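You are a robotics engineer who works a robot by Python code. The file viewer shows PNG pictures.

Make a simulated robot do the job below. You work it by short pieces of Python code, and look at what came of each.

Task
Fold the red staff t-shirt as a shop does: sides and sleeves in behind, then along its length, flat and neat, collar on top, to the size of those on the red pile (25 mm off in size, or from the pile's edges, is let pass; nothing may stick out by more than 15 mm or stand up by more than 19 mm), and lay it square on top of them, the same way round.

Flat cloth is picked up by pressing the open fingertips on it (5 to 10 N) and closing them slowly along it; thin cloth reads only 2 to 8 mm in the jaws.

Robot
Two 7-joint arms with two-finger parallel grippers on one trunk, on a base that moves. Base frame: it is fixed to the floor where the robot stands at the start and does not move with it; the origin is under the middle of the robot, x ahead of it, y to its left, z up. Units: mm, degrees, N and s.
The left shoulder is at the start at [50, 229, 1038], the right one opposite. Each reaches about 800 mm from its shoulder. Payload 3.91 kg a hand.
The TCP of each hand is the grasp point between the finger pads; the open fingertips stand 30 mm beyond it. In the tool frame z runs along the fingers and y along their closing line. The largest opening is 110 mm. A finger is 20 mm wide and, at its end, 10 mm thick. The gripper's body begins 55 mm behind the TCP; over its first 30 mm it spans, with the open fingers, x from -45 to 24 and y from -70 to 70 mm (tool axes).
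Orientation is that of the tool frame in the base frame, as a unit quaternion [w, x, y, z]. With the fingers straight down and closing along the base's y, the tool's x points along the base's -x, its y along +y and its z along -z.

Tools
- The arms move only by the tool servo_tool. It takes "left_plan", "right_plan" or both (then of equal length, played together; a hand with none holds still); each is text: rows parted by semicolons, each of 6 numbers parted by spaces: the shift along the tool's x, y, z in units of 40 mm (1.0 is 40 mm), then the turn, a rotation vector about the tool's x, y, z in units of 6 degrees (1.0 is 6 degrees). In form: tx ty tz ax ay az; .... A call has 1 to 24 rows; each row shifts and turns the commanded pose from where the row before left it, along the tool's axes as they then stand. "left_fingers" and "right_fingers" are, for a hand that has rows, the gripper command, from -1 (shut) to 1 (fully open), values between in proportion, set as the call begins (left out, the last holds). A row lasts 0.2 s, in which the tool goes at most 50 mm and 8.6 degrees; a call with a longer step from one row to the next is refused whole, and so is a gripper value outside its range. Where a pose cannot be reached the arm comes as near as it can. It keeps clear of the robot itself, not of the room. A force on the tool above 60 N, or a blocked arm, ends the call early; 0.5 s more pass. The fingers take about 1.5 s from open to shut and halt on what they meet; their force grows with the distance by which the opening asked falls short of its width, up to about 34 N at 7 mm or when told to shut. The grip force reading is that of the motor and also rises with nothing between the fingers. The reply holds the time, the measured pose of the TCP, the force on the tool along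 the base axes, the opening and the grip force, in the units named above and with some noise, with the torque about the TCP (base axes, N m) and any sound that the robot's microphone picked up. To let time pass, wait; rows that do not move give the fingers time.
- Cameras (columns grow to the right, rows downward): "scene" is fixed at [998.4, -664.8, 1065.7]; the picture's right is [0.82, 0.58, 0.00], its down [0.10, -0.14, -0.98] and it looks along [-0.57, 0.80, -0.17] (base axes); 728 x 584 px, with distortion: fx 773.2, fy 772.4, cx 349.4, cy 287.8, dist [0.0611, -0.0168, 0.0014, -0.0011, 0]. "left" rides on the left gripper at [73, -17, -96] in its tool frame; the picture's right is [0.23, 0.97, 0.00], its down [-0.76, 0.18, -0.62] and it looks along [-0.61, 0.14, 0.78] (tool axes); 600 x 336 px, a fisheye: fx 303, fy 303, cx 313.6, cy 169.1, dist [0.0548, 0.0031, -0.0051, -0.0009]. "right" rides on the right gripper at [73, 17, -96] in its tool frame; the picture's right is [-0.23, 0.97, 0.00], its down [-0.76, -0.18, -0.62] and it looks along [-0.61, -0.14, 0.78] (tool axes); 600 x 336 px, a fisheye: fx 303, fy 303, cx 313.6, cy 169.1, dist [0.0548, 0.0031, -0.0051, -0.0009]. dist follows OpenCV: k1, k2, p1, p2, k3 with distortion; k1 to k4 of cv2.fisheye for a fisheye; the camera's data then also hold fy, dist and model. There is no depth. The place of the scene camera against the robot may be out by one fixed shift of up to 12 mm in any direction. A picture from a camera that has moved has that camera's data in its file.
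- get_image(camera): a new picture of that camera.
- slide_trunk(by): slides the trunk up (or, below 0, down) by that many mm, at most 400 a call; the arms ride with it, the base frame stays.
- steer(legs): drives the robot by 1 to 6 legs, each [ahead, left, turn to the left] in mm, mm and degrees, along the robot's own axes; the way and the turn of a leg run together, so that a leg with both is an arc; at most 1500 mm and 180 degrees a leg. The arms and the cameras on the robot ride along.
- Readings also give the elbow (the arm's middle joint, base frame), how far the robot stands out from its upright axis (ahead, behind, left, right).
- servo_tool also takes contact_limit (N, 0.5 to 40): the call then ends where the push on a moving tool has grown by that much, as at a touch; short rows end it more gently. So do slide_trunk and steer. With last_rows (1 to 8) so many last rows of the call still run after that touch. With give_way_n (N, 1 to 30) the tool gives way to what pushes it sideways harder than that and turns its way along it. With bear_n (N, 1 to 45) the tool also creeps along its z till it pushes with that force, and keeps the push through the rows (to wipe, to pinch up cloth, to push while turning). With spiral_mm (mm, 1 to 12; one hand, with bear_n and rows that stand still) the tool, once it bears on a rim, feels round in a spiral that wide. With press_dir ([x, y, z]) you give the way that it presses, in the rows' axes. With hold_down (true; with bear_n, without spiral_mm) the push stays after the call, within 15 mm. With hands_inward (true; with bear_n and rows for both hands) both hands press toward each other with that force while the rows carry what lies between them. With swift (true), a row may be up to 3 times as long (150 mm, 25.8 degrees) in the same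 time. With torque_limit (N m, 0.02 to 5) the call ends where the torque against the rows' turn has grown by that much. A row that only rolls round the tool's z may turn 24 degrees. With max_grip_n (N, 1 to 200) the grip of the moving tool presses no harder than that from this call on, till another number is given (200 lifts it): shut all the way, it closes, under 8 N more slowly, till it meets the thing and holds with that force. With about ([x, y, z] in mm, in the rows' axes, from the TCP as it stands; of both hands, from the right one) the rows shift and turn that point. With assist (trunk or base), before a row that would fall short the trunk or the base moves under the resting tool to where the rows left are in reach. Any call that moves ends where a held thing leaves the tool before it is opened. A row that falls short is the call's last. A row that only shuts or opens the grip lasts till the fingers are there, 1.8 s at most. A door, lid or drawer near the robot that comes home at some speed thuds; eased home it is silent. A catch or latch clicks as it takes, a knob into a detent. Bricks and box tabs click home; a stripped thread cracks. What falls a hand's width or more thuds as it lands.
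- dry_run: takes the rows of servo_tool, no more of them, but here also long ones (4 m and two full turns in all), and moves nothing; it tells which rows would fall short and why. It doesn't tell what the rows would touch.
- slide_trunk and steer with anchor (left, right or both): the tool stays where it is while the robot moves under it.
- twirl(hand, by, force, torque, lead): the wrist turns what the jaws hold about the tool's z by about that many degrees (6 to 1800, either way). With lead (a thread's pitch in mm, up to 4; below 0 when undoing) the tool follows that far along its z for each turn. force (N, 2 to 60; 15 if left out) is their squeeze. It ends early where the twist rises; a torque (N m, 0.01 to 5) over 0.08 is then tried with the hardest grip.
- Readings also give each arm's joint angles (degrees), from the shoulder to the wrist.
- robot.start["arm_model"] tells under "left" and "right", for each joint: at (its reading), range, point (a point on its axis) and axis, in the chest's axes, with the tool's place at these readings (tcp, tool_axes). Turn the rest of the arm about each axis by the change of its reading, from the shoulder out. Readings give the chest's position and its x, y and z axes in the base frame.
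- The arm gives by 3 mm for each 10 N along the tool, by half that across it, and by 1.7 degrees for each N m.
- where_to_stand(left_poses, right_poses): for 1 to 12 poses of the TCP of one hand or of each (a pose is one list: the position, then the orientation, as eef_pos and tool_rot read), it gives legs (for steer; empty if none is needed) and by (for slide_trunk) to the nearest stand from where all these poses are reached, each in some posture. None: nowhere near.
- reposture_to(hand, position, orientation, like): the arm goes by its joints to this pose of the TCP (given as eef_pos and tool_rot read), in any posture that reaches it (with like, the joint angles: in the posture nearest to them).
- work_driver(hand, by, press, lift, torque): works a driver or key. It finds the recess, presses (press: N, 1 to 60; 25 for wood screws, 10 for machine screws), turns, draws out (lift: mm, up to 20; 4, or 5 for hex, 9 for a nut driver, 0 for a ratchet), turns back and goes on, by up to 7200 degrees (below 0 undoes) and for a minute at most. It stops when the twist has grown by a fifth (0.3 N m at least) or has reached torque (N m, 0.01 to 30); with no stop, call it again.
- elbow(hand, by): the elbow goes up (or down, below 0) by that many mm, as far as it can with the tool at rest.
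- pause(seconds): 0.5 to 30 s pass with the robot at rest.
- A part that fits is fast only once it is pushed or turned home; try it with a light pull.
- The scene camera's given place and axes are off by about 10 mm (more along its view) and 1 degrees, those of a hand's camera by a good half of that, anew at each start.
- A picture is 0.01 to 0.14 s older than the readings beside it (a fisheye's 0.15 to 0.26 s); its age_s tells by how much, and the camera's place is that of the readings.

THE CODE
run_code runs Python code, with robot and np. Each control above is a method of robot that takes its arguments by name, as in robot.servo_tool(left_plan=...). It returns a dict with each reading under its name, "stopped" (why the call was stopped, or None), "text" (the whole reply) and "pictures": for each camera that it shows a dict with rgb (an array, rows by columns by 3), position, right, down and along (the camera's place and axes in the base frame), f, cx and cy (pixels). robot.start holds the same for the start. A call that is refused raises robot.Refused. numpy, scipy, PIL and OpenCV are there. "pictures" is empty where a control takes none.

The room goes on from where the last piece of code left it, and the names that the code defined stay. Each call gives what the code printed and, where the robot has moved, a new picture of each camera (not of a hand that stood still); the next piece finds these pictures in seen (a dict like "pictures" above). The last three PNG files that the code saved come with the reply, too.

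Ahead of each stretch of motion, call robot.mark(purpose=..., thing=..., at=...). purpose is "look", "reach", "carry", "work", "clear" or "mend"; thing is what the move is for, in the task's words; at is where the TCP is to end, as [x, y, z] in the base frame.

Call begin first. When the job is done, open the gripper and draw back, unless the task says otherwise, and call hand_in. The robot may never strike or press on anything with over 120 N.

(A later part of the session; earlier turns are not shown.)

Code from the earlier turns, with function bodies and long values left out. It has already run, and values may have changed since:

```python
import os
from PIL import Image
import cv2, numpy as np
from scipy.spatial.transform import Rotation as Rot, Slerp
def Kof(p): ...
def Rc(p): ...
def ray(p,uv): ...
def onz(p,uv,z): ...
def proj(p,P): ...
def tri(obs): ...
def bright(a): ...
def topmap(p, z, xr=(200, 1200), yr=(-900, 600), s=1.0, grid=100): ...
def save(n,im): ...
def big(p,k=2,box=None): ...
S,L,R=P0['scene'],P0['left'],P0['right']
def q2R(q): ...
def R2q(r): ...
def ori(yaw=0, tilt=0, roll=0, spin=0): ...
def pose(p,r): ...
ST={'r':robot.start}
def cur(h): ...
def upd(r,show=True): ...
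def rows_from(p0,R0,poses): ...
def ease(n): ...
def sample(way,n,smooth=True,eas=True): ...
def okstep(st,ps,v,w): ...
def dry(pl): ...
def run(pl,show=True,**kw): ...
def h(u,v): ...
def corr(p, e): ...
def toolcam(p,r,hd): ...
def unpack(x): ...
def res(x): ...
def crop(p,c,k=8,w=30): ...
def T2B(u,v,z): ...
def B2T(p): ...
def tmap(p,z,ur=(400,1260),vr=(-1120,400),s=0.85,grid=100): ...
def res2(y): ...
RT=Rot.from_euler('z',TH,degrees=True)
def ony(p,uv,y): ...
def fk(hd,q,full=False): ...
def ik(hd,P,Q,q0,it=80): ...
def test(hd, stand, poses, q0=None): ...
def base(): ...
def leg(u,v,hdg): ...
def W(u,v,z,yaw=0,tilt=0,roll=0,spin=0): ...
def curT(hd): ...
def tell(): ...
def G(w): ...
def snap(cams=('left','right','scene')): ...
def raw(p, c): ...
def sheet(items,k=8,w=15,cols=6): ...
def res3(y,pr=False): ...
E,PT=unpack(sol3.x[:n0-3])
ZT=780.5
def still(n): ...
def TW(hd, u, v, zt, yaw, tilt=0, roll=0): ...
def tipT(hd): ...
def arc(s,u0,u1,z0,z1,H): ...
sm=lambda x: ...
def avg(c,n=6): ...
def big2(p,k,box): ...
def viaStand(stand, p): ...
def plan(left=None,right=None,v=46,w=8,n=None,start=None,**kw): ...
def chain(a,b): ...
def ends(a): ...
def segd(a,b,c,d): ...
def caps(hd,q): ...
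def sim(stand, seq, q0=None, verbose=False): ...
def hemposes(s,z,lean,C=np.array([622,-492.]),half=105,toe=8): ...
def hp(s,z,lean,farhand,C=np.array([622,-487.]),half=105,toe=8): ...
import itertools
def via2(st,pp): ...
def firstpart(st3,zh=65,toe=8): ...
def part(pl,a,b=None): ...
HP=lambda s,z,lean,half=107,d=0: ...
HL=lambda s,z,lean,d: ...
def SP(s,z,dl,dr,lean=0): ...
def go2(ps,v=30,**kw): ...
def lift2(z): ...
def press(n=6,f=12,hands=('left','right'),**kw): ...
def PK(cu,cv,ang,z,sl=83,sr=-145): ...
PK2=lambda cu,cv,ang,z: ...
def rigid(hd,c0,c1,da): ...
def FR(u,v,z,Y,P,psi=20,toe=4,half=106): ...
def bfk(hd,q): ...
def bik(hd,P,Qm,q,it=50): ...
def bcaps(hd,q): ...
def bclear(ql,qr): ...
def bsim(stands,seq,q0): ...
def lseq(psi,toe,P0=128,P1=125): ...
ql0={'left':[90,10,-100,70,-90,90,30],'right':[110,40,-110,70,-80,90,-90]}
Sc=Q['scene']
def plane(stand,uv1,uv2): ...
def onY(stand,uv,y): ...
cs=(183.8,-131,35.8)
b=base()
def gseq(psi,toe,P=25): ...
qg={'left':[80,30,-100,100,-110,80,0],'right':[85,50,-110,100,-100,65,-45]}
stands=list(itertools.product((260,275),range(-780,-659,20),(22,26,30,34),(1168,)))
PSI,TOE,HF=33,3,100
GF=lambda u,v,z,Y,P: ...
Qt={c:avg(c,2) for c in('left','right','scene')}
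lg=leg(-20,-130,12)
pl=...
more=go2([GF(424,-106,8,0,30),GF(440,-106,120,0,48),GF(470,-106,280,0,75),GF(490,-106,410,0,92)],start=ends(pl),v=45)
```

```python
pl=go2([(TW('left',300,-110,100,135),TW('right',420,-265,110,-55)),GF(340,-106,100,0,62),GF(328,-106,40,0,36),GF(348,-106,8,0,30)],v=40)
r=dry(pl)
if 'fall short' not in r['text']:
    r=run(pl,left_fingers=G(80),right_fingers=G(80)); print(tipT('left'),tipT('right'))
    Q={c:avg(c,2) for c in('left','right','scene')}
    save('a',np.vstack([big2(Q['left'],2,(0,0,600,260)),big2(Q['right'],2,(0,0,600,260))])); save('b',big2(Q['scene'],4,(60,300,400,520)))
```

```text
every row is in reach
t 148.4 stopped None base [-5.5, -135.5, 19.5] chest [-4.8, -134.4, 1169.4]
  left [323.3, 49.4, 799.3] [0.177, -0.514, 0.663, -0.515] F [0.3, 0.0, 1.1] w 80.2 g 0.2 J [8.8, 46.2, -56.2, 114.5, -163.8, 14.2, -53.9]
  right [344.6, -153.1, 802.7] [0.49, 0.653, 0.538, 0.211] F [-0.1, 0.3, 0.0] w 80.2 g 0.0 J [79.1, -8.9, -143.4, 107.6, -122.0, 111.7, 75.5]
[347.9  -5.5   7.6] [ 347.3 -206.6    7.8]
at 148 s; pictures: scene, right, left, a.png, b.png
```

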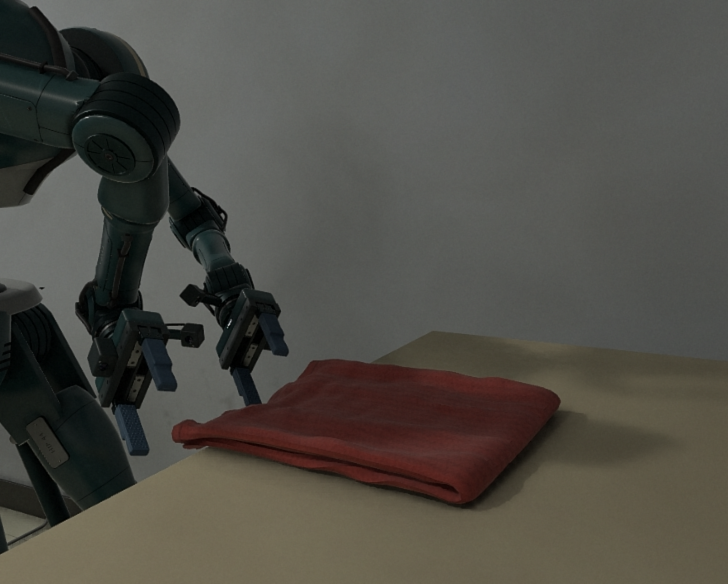

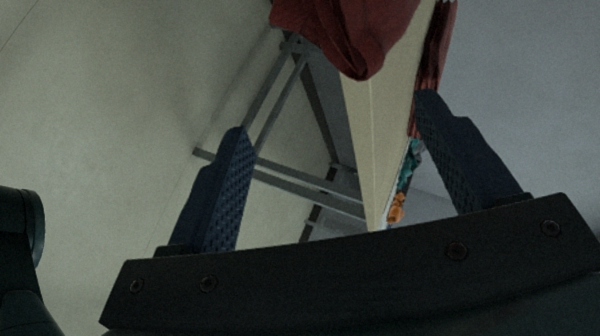

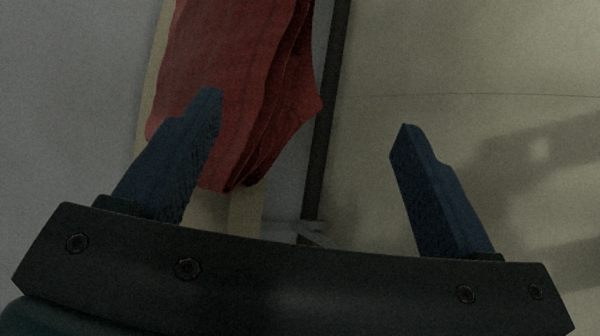

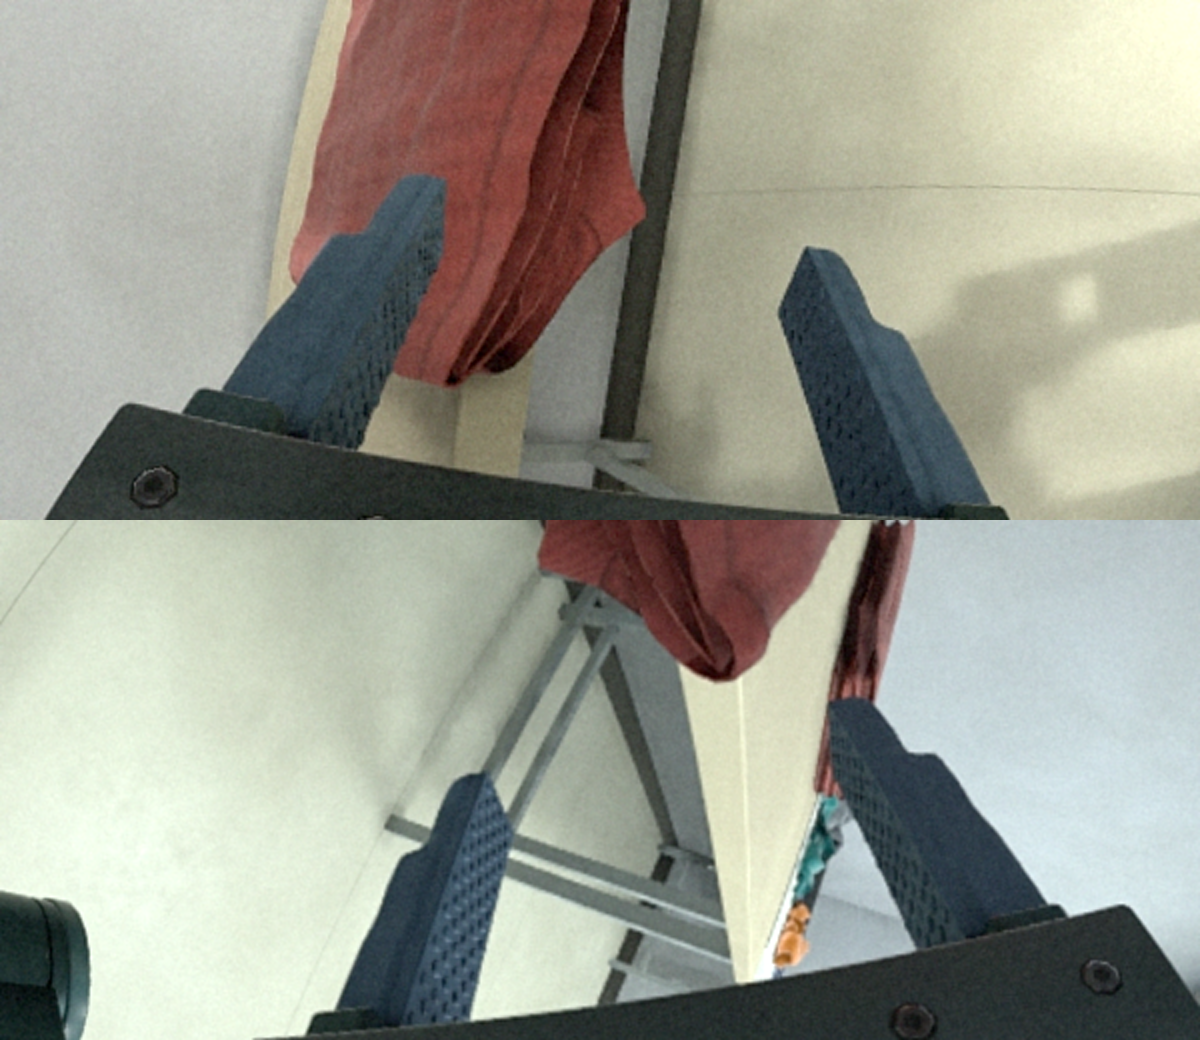

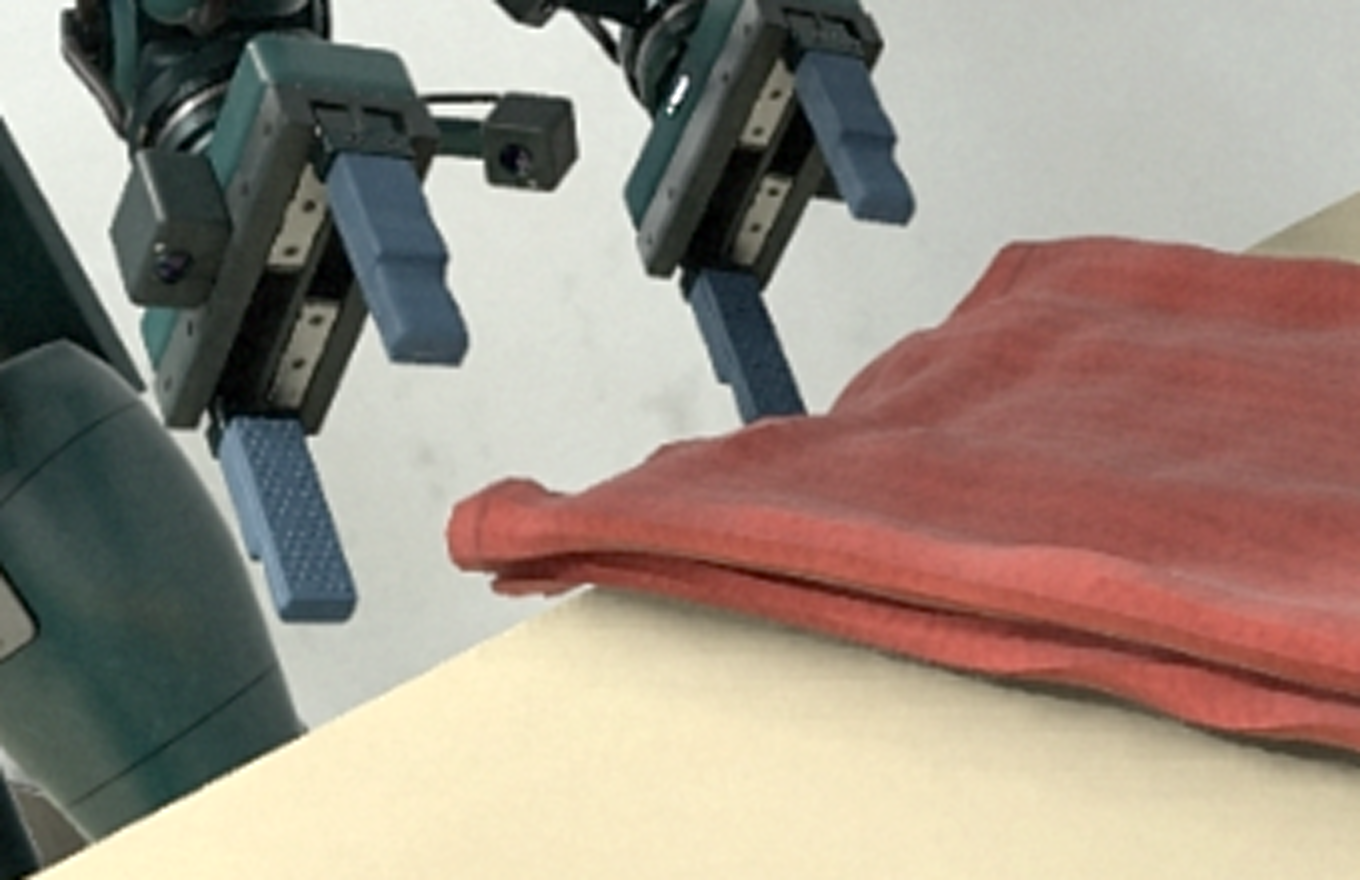

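```python
for nm,o in [('R hem corner',[(Q['scene'],(172.5,437)),(Q['right'],(366,79))]),('L hem corner',[(Q['scene'],(311,361)),(Q['left'],(223,192))]),('R shoulder',[(Q['scene'],(183,445)),(Q['right'],(352,76))])]:
    X,e=tri(o); print(nm,B2T(X)-[0,0,ZT],e)
def onU(p,uv,u):
    o=B2T(p['position']); d=B2T(ray(p,uv))[0]; return o+d*(u-o[0])/d[0]-[0,0,ZT]
def onV(p,uv,v):
    o=B2T(p['position']); d=B2T(ray(p,uv))[0]; return o+d*(v-o[1])/d[1]-[0,0,ZT]
print('L neck',onV(Q['left'],(322,105),-24),'R neck',onV(Q['right'],(269,24),-176))
print('L table edge',[onU(Q['left'],uv,431) for uv in[(229,200),(227,235),(265,185),(260,236)]])
print('R table edge',[onU(Q['right'],uv,431) for uv in[(370,82),(374,200),(340,75),(364,215)]])
pl=go2([GF(390,-106,4,0,30),GF(423,-106,7,0,30)],v=15); r=dry(pl)
```

```text
R hem corner [ 397.4 -234.     8.5] [array([-1.6, -0.2]), array([-0. , -2.4])]
L hem corner [395.3  34.9  23.1] [array([ 1. , -2.1]), array([ 5.1, -1.7])]
R shoulder [ 399.3 -228.6   -0.9] [array([-6.5, -0.7]), array([  0.2, -10.2])]
L neck [382.1 -24.  -23. ] R neck [ 375.9 -176.   -29.7]
L table edge [array([431. ,  47.3,   6.7]), array([431. ,  72.9,   4.8]), array([431. ,  34.4, -20.1]), array([431. ,  73.8, -22.3])]
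R table edge [array([ 431. , -288.1,   -2.5]), array([ 431. , -691.9,   -7.9]), array([ 431. , -288.2,  -29.7]), array([ 431. , -904. ,  -40.6])]
every row is in reach
at 148 s; pictures: scene
```

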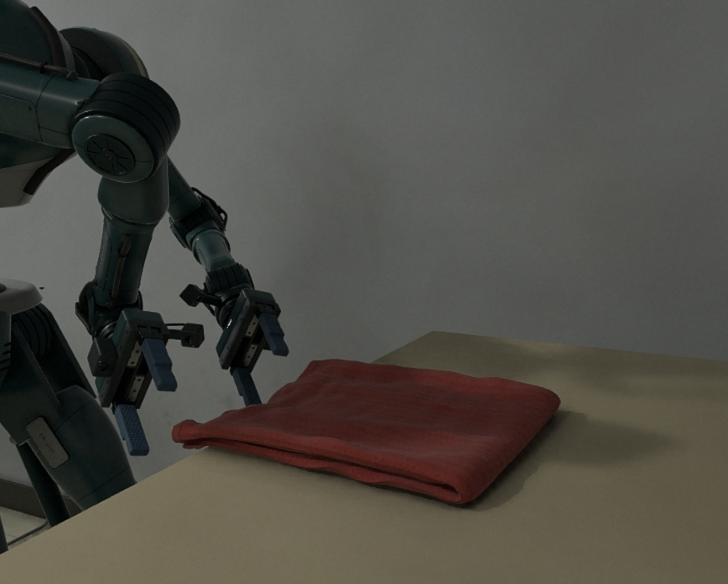

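```python
def adj(pp,dl=(0,0,0),dr=(0,0,0)): return ((pp[0][0]+RT.apply(dl),pp[0][1]),(pp[1][0]+RT.apply(dr),pp[1][1]))
GA=lambda *a: adj(GF(*a),(0,0,5),(0,0,-2))
pl=go2([GA(375,-106,-1,0,30),GA(412,-106,0,0,30),GA(428,-106,17,0,30)],v=14); r=dry(pl)
if 'fall short' not in r['text']:
    robot.mark(purpose='reach',thing='collar end of the folded red t-shirt',at=pl['right'][1][-1][0].tolist())
    r=run(pl,left_fingers=G(92),right_fingers=G(92)); print(tipT('left'),tipT('right'))
    Q={c:avg(c,2) for c in('left','right','scene')}
    save('a',np.vstack([big2(Q['left'],2,(0,0,600,260)),big2(Q['right'],2,(0,0,600,260))])); save('b',big2(Q['scene'],4,(60,300,400,520)))
```

```text
every row is in reach
t 150.4 stopped None base [-5.4, -135.5, 19.5] chest [-4.8, -134.4, 1169.4]
  left [402.4, 57.7, 814.1] [0.178, -0.512, 0.664, -0.515] F [-0.1, 0.0, 1.1] w 92.0 g 0.1 J [22.3, 39.6, -58.4, 104.3, -141.7, 17.1, -70.2]
  right [424.7, -143.6, 810.0] [0.489, 0.653, 0.538, 0.211] F [-0.2, 0.4, -0.2] w 92.0 g 0.2 J [86.0, -4.5, -144.9, 101.7, -125.3, 101.9, 64.7]
[427.4  -6.3  22.4] [ 428.  -206.3   15. ]
at 151 s; pictures: scene, right, left, a.png, b.png
```

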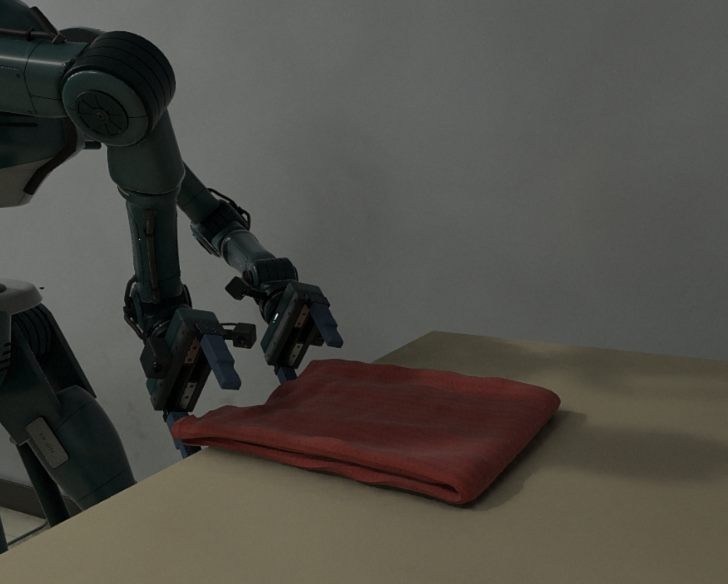

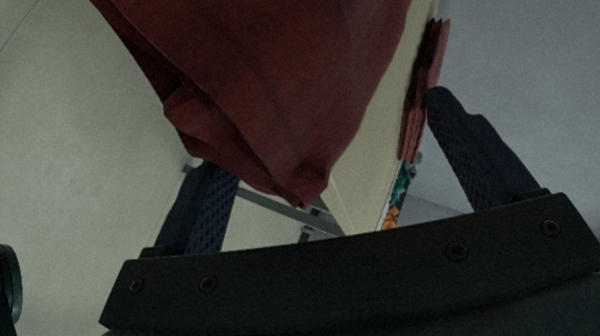

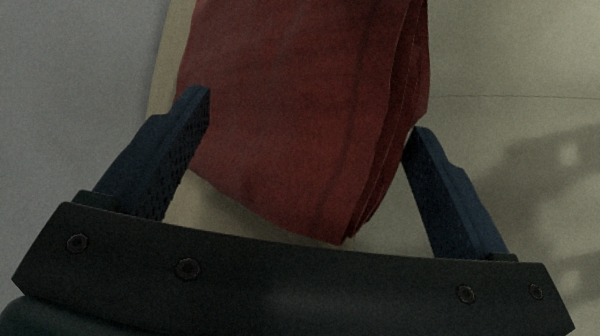

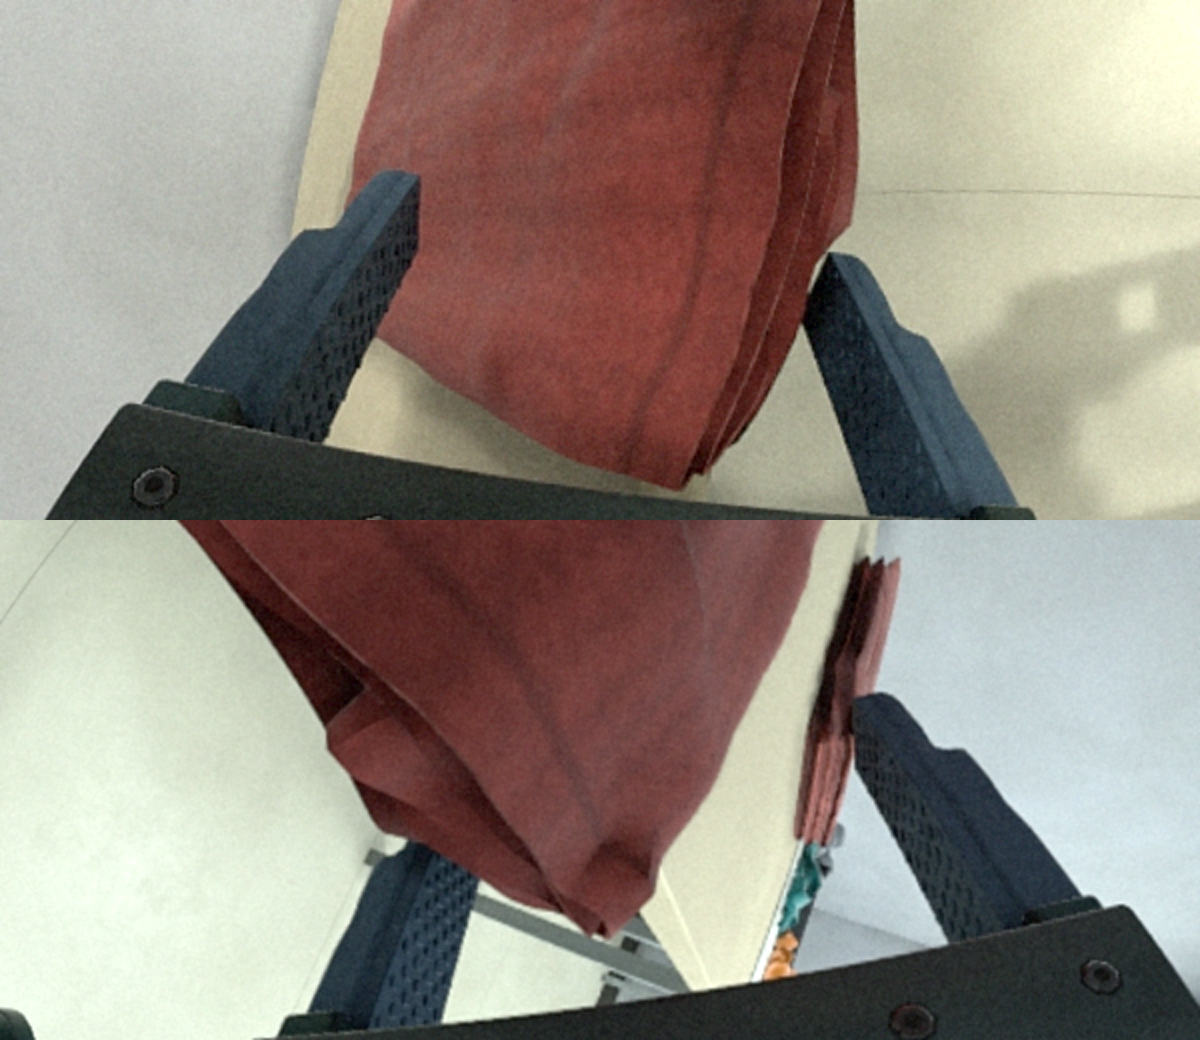

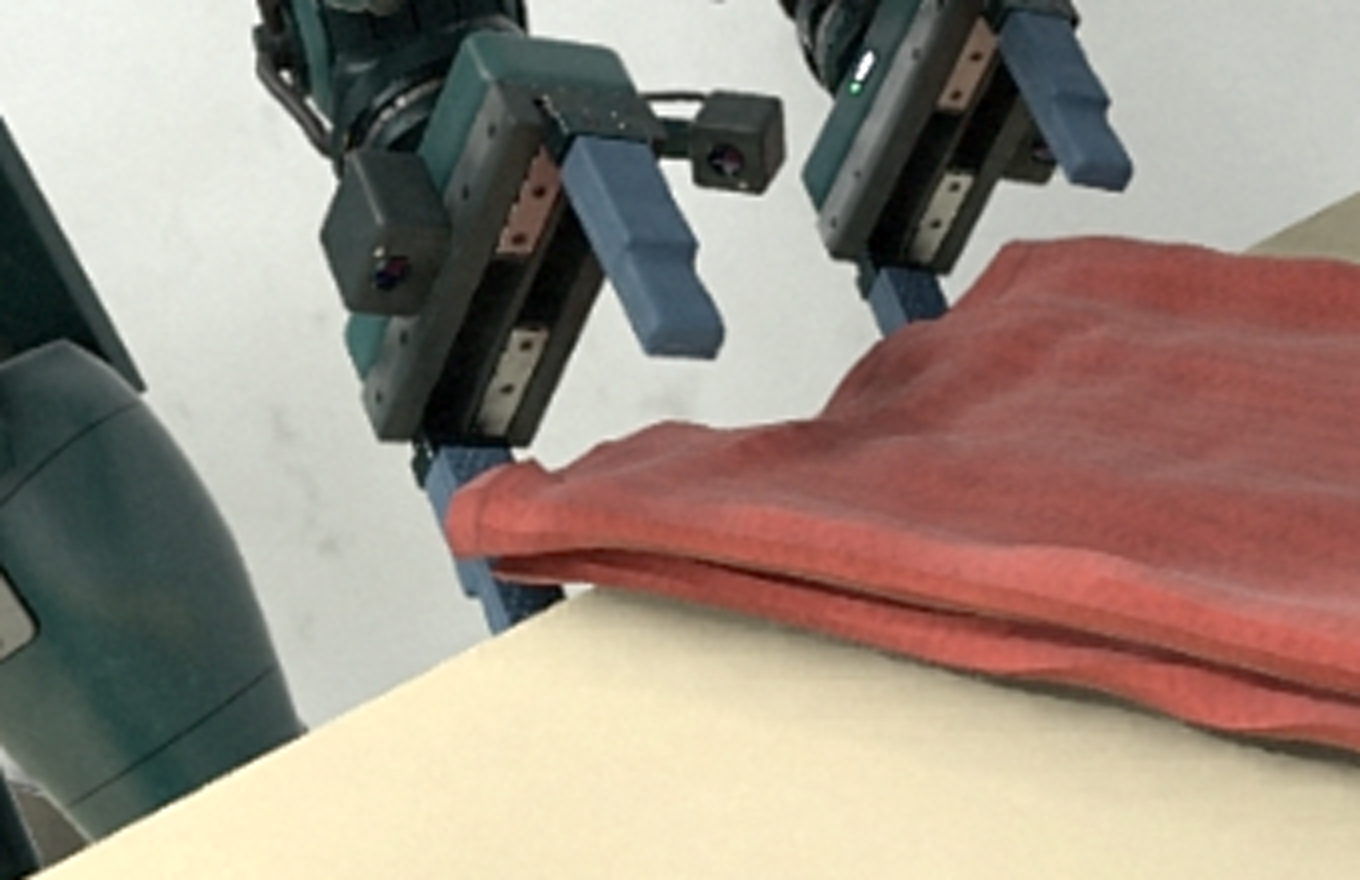

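```python
robot.mark(purpose='work',thing='grip the collar end of the folded red t-shirt',at=ST['r']['right_eef_pos'])
r=upd(robot.servo_tool(left_plan=still(9),right_plan=still(9),left_fingers=-1,right_fingers=-1,max_grip_n=20)); print(tipT('left'),tipT('right'))
Qg={c:avg(c,2) for c in('left','right','scene')}; Q=Qg
save('a',np.vstack([big2(Q['left'],2,(0,0,600,260)),big2(Q['right'],2,(0,0,600,260))])); save('b',big2(Q['scene'],3,(100,300,580,520)))
save('c',tmap(Q['scene'],ZT+5,(330,800),(-320,120),2,20))
```

```text
t 156.7 stopped None base [-5.4, -135.5, 19.5] chest [-4.7, -134.4, 1169.4]
  left [402.7, 57.5, 814.3] [0.178, -0.511, 0.664, -0.516] F [0.3, 0.1, 1.4] w 8.7 g 18.7 J [22.2, 39.5, -58.3, 104.2, -141.7, 17.1, -70.2]
  right [425.0, -143.2, 809.7] [0.49, 0.653, 0.537, 0.212] F [-0.2, 0.5, 0.0] w 8.4 g 18.0 J [85.9, -4.6, -145.0, 101.6, -125.4, 101.9, 64.7]
[427.7  -6.6  22.7] [ 428.3 -206.    14.8]
at 157 s; pictures: scene, right, left, a.png, b.png, c.png
```

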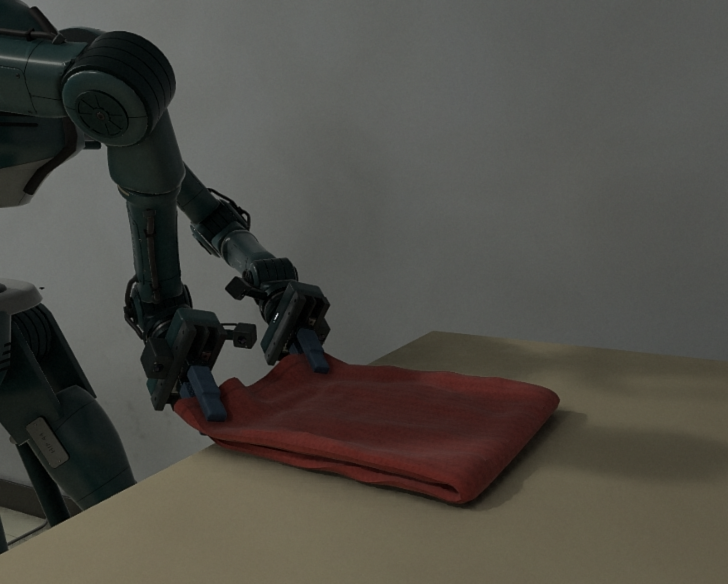

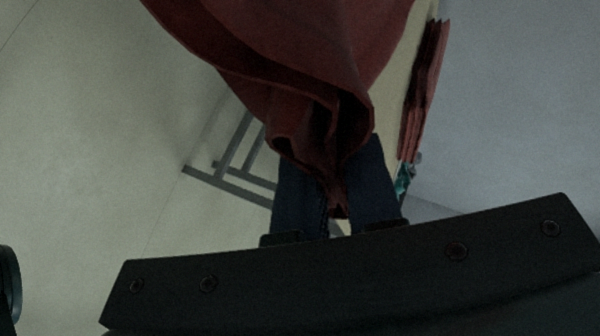

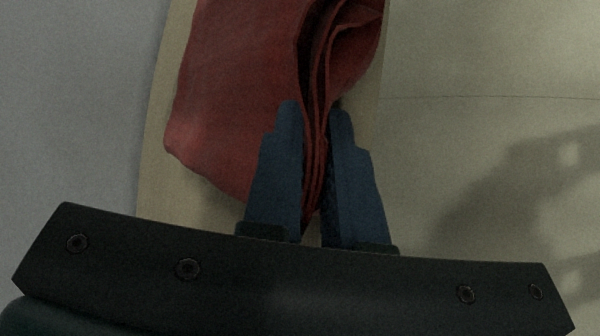

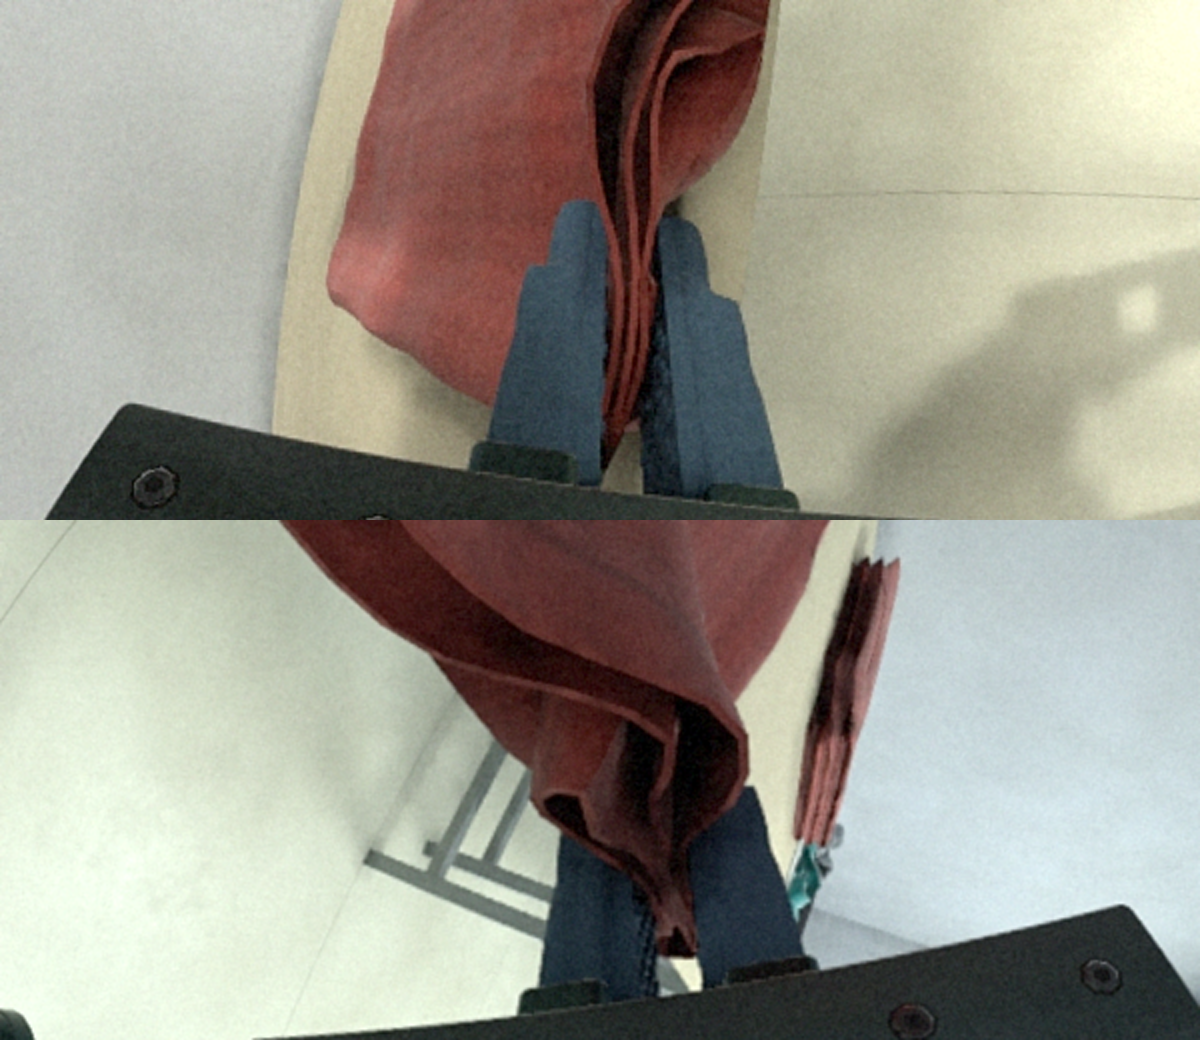

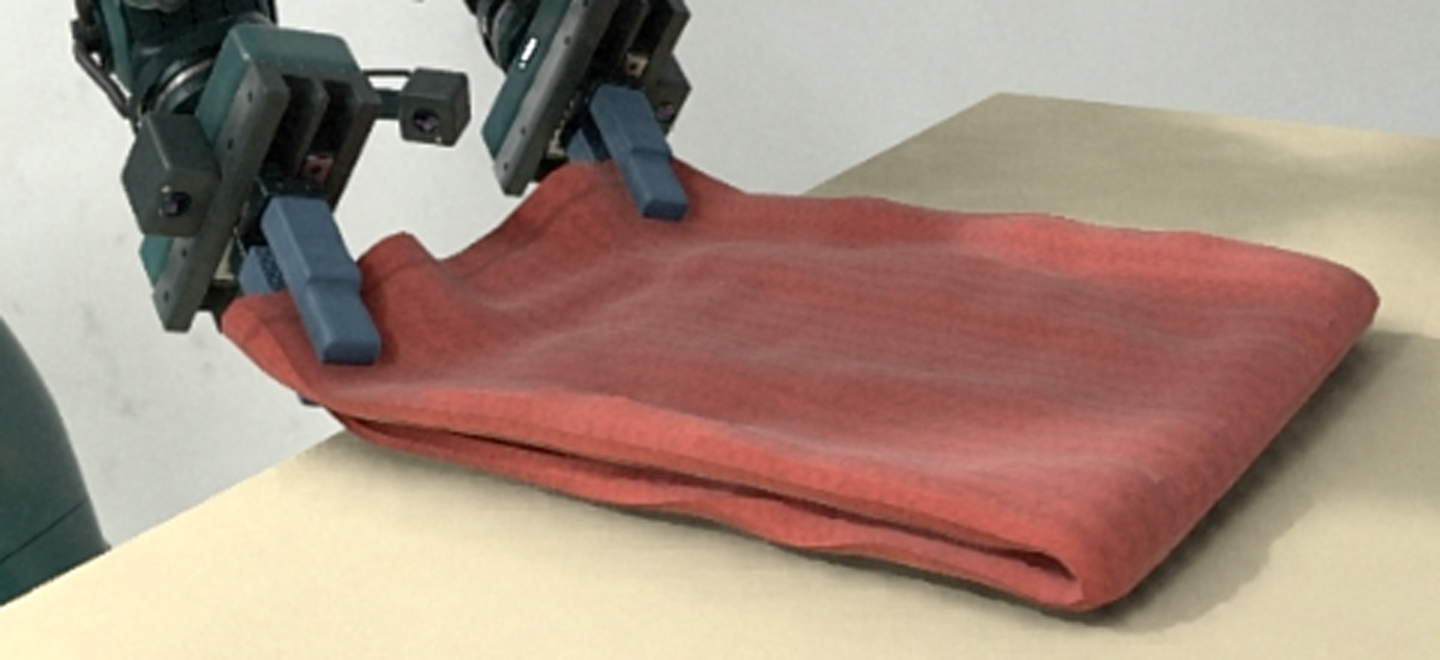

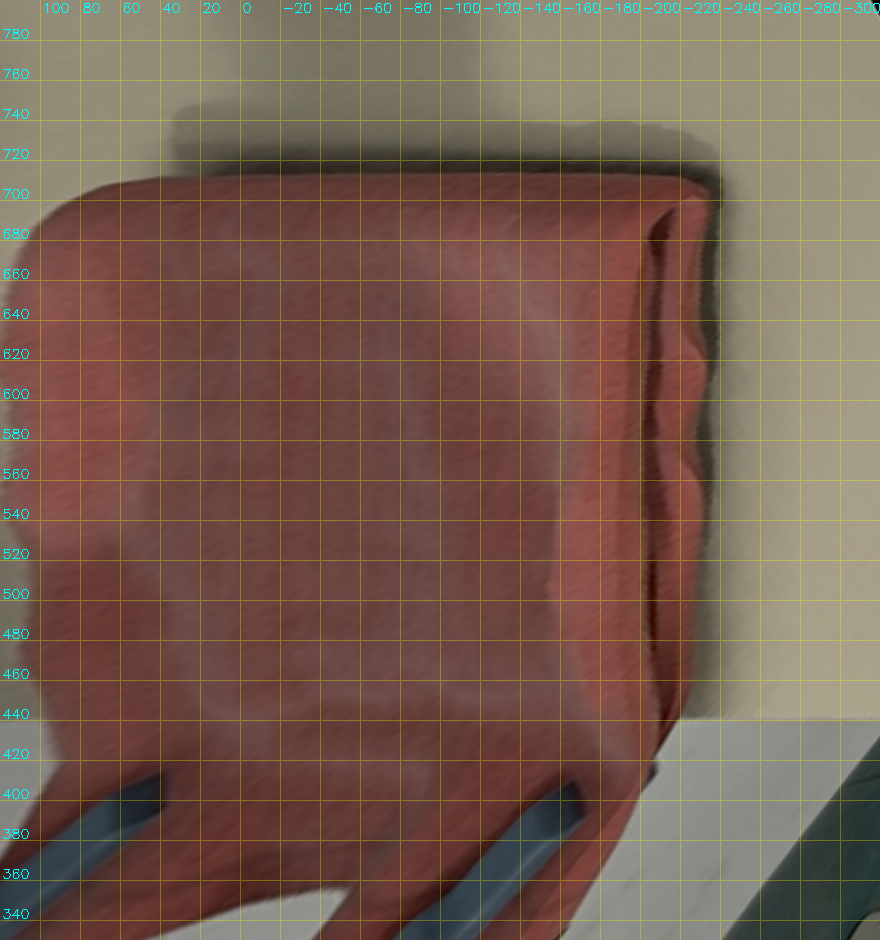

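```python
fs=sorted(os.listdir('pics')); print(len(fs),[f for f in fs if 'right' in f][:80])
im=Image.open('pics/'+[f for f in fs if 'right' in f][-1]); print(im.info)
```

```text
660 ['000_right.json', '000_right.png', '001_right.json', '001_right.png', '010_right.json', '010_right.png', '012_right.json', '012_right.png', '014_right.json', '014_right.png', '018_right.json', '018_right.png', '019_right.json', '019_right.png', '023_right.json', '023_right.png', '025_right.json', '025_right.png', '028_right.json', '028_right.png', '030_right.json', '030_right.png', '033_right.json', '033_right.png', '036_right.json', '036_right.png', '038_right.json', '038_right.png', '042_right.json', '042_right.png', '044_right.json', '044_right.png', '046_right.json', '046_right.png', '050_right.json', '050_right.png', '052_right.json', '052_right.png', '056_right.json', '056_right.png', '058_right.json', '058_right.png', '062_right.json', '062_right.png', '064_right.json', '064_right.png', '071_right.json', '071_right.png', '072_right.json', '072_right.png', '073_right.json', '073_right.png', '074_right.json', '074_right.png', '075_right.json', '075_right.png', '076_right.json', '076_right.png', '088_right.json', '088_right.png', '090_right.json', '090_right.png', '097_right.json', '097_right.png', '098_right.json', '098_right.png', '099_right.json', '099_right.png', '103_right.json', '103_right.png', '108_right.json', '108_right.png', '112_right.json', '112_right.png', '113_right.json', '113_right.png', '116_right.json', '116_right.png', '122_right.json', '122_right.png']
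{}
at 157 s; pictures: none, as the robot has not moved
```

```python
import json
print(open('pics/122_right.json').read())
def loadp(nm):
    j=json.load(open('pics/'+nm+'.json')); p=dict(R); 
    for k in('position','right','down','along'): p[k]=np.array(j[k],float)
    p['rgb']=np.array(Image.open('pics/'+nm+'.png').convert('RGB')); return corr(p,E[nm.split('_')[1]])
rs=[f[:-4] for f in fs if f.endswith('right.png')]
last=None
for nm in rs:
    try: p=loadp(nm)
    except Exception as e: print(nm,e); continue
    uv=proj(p,T2B(842,-735,825))[0]; pos=B2T(p['position'])
    if 0<uv[0]<600 and 0<uv[1]<270 and (last is None or np.linalg.norm(pos-last)>3): print(nm,pos,uv)
    last=pos
```

```text
{"position": [885.7, -341.0, 908.7], "right": [0.9936, -0.1134, 0.0054], "down": [-0.0921, -0.777, 0.6228], "along": [-0.0664, -0.6193, -0.7823], "f": 303.0, "cx": 313.6, "cy": 169.1, "fy": 303.0, "dist": [0.0548, 0.0031, -0.0051, -0.0009], "model": "fisheye", "age_s": 0.216}
018_right [ 403.9 -491.4 1256.8] [315.4  93.9]
028_right [ 618.1 -428.8  977.5] [566.2 254.9]
062_right [ 635.2 -436.9  979.7] [556.5 252.6]
130_right [ 628.2 -439.2  911.6] [499.  245.5]
136_right [ 637.7 -439.8  913.6] [492.8 250.2]
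200_right [ 669.8 -475.6  988.2] [ 90.3 253.7]
220_right [ 655.9 -434.2 1012.2] [ 99.6 211.4]
227_right [ 620.2    7.4 1086.8] [ 29.8 175.8]
234_right [609.5 150.3 912.1] [ 77.9 125.2]
329_right [288.4 -78.9 835.2] [441.9  67.6]
340_right [368.9 -78.4 842.6] [433.1  90.3]
at 157 s; pictures: none, as the robot has not moved
```

```python
pv=[loadp(n) for n in('018_right','200_right','220_right')]
for i,p in enumerate(pv): save('pile%d'%i,tmap(p,ZT+45,(660,1020),(-940,-520),2.4,20))
```

```text
at 157 s; pictures: pile0.png, pile1.png, pile2.png
```

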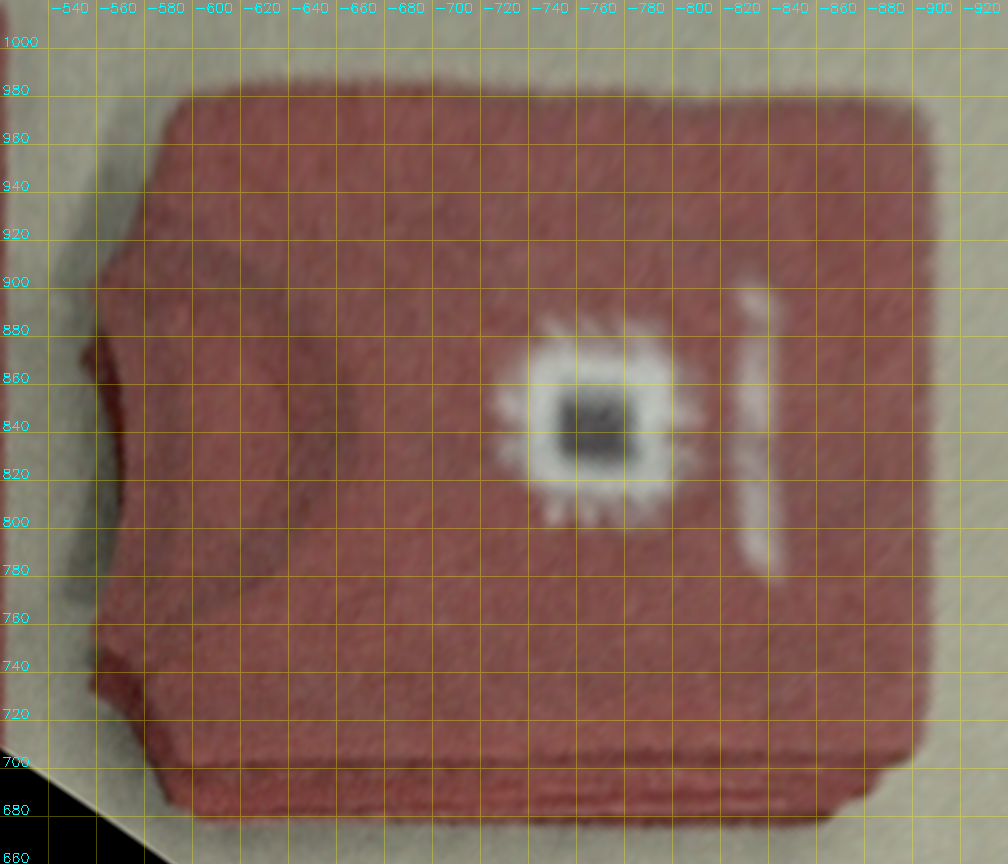

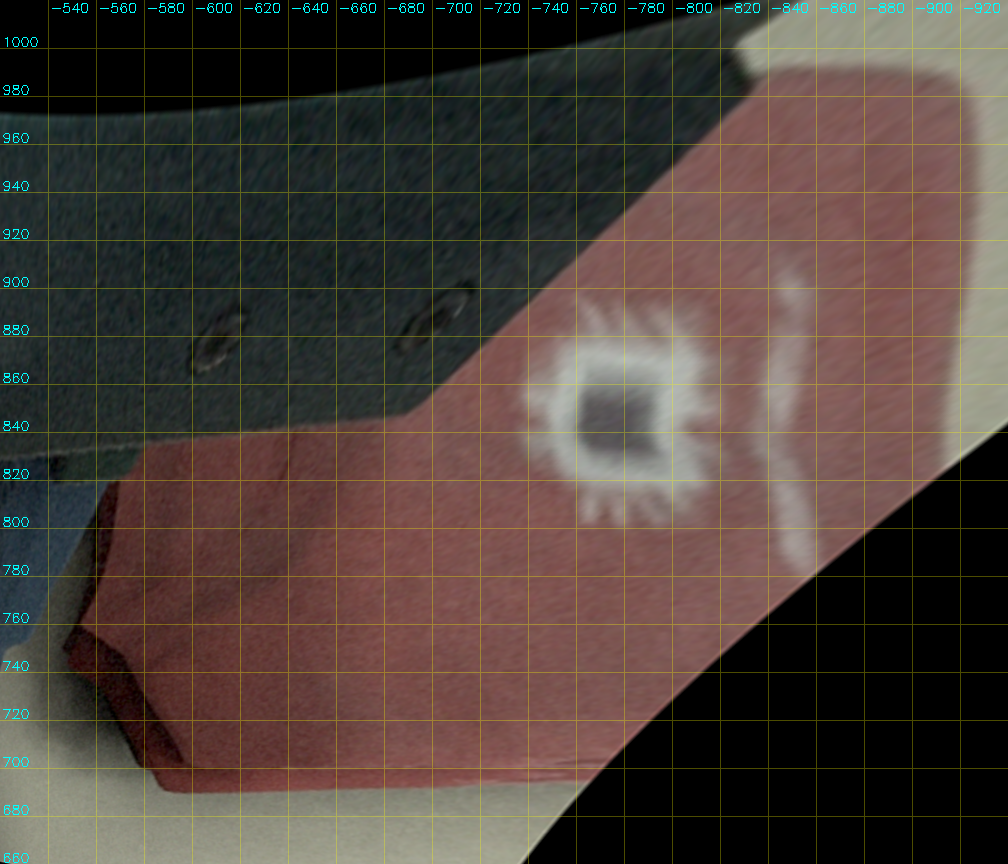

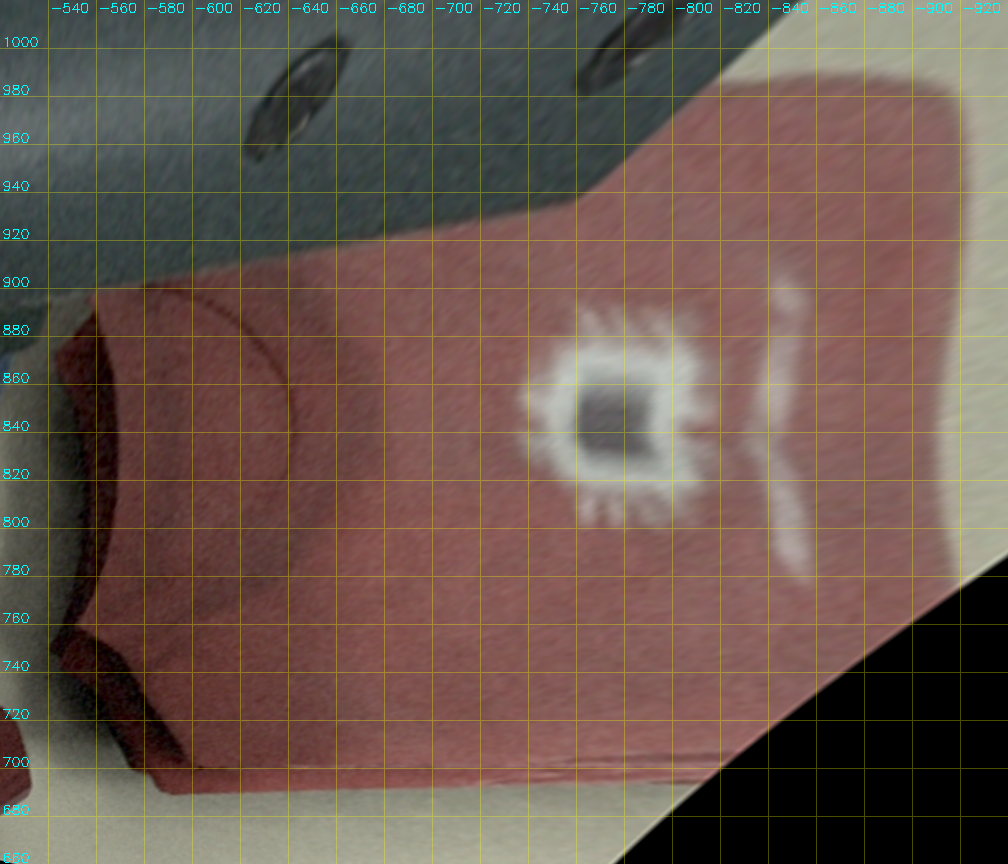

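```python
st5=(275,-725,28)
GB=lambda u,v,z,Y,P,k=1: adj(GF(u,v,z,Y,P),(0,0,5*k),(0,0,-2*k))
top=via2(st5,GF(849,-835,390,90,122)); print([B2T(p) for p,o in top])
pl=go2([GB(440,-106,110,0,46,.6),GF(470,-110,250,0,72),GF(495,-135,350,8,92),GF(510,-250,392,40,108),top],v=32,w=6); print(len(pl['left'][1]))
r=dry(pl)
lay=[via2(st5,GF(*x)) for x in[(849,-830,345,90,122),(849,-745,270,90,124),(849,-670,170,90,126),(849,-622,70,90,128),(849,-575,100,90,122)]]
full={hd:(cur(hd),pl[hd][1][1::2][:-1]+[pl[hd][1][-1]]+[p[i] for p in lay]) for i,hd in enumerate(('left','right'))}
print(len(full['left'][1])); r2=dry(full)
```

```text
[array([ 394.5, -346.5, 1190.1]), array([ 590.4, -398.3, 1194. ])]
28
every row is in reach
19
every row is in reach
at 157 s; pictures: scene
```

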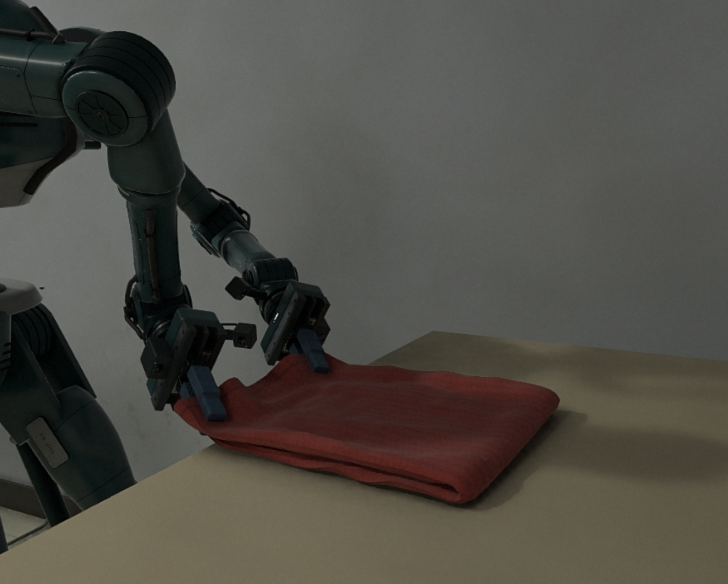

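```python
from scipy.interpolate import PchipInterpolator
def rigidplan(way,v=32,w=6,fn=None):
    fn=fn or GB; X=np.array(way,float)
    d=np.maximum(np.linalg.norm(np.diff(X[:,:3],axis=0),axis=1)+1.7*np.abs(np.diff(X[:,3])),(v/w)*np.linalg.norm(np.diff(X[:,3:5],axis=0),axis=1)); s=np.r_[0,np.cumsum(d)]; I=PchipInterpolator(s/s[-1],X)
    for n in range(max(3,int(s[-1]/v)),120):
        ps=[fn(*x) for x in I(ease(n))]; pl={hd:(cur(hd),[p[i] for p in ps]) for i,hd in enumerate(('left','right'))}
        if all(okstep(pl[hd][0],pl[hd][1],v,w) for hd in pl): return pl
b=base(); o=Rot.from_euler('z',b[2]-st5[2],degrees=True).apply([849-st5[0],-835-st5[1],0])[:2]+b[:2]; Yt=90+b[2]-st5[2]; print(o,Yt)
pl=rigidplan([(428,-106,17,0,30,1),(440,-106,110,0,46,.6),(470,-110,250,0,72,.2),(495,-135,350,8,92,0),(510,-250,390,40,108,0),(o[0],o[1],390,Yt,122,0)],v=36,w=6.5)
print(len(pl['left'][1])); r=dry(pl)
if 'fall short' not in r['text']:
    robot.mark(purpose='carry',thing='folded red t-shirt to the red pile',at=GF(849,-622,65,90,128)[1][0].tolist())
    r=run(pl); print(tipT('left'),tipT('right'))
    Q={c:avg(c,2) for c in('left','right','scene')}
```

```text
[ 504.8 -389.5] 74.92600344516725
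25
every row is in reach
t 163.3 stopped None base [-5.4, -135.5, 19.5] chest [-4.5, -134.3, 1169.0]
  left [431.6, -298.2, 1190.1] [0.286, 0.917, 0.016, 0.278] F [0.8, -0.2, 0.0] w 8.0 g 18.4 J [98.9, -19.5, -69.1, 79.1, -112.6, 70.8, 83.9]
  right [634.5, -328.7, 1192.1] [0.227, -0.004, 0.932, -0.282] F [-0.7, 0.5, -0.7] w 7.2 g 24.8 J [135.5, 40.3, -129.8, 85.1, -98.3, 96.2, -130.7]
[ 408.3 -362.8  390.1] [ 603.6 -416.3  388. ]
at 164 s; pictures: scene, right, left
```

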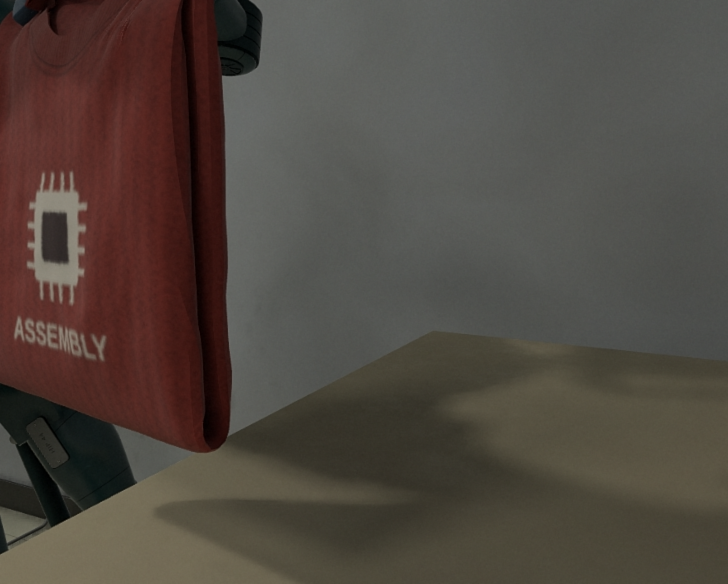

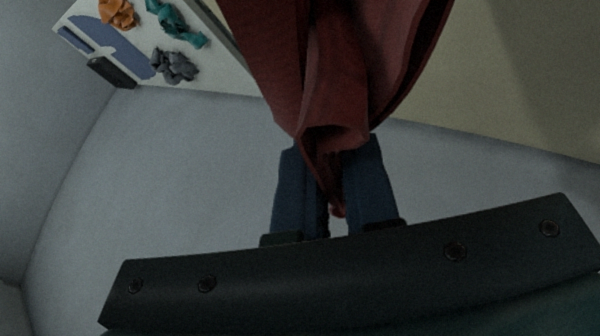

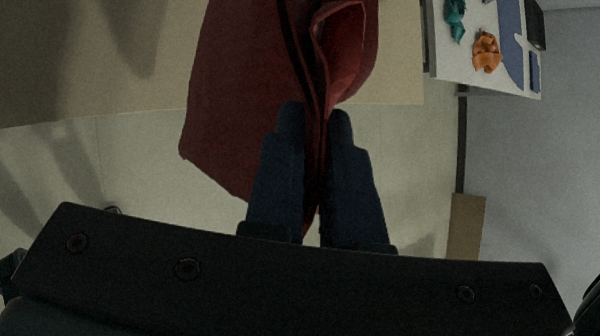

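```python
def relF(p,uv,lat,Y):
    mid=(tipT('left')+tipT('right'))/2+[0,0,ZT]; l=np.array([-np.sin(np.radians(Y)),np.cos(np.radians(Y)),0]); f=np.array([np.cos(np.radians(Y)),np.sin(np.radians(Y)),0])
    o=B2T(p['position']); d=B2T(ray(p,uv))[0]; X=o+d*(lat-(o-mid)@l)/(d@l); return np.array([(X-mid)@f,(X-mid)[2]])
print([relF(Q['scene'],uv,-130,Yt) for uv in[(212,451),(205,400),(231,400),(195,150),(224,150)]])
print([relF(Q['left'],(180,156),143,Yt)])
lg=leg(*st5); print(lg)
r=upd(robot.steer(legs=[lg])); tell(); print(tipT('left'),tipT('right'))
Q={c:avg(c,2) for c in('left','right')}
```

```text
[array([ -20.4, -279.9]), array([ -23.8, -246.9]), array([  -4.9, -251.6]), array([ -22.4, -100. ]), array([  -2.3, -100. ])]
[array([ -44.6, -386.3])]
[70.8, -659.1, 15.07]
t 174.1 stopped stopped in leg 1: the robot was blocked (the scanner: something stands in the base's way); the commanded pose is now the measured one base [342.0, -673.0, 34.1] chest [341.5, -672.3, 1169.0]
  left [804.3, -720.6, 1190.3] [0.247, 0.908, 0.133, 0.312] F [1.1, 0.0, -0.1] w 8.0 g 18.4 J [98.9, -19.5, -69.1, 79.3, -112.6, 70.9, 83.8]
  right [1009.1, -698.5, 1192.4] [0.261, -0.122, 0.924, -0.252] F [-0.7, 0.2, -0.8] w 7.2 g 24.3 J [135.4, 40.3, -129.8, 85.0, -98.3, 96.2, -130.6]
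left uvz [ 716.5 -807.9 1190.3] z-axis [0.586, -0.435, -0.683] yaw -159.4 elbow [ 506.8 -459.  1220. ]
right uvz [ 922.5 -809.4 1192.4] z-axis [0.494, -0.461, -0.737] yaw 16.6 elbow [ 660.2 -971.  1336.2]
base [ 262.7 -707.7   27.5]
[ 734.1 -821.   390.3] [ 937.3 -823.3  388.3]
at 174 s; pictures: scene, right, left
```

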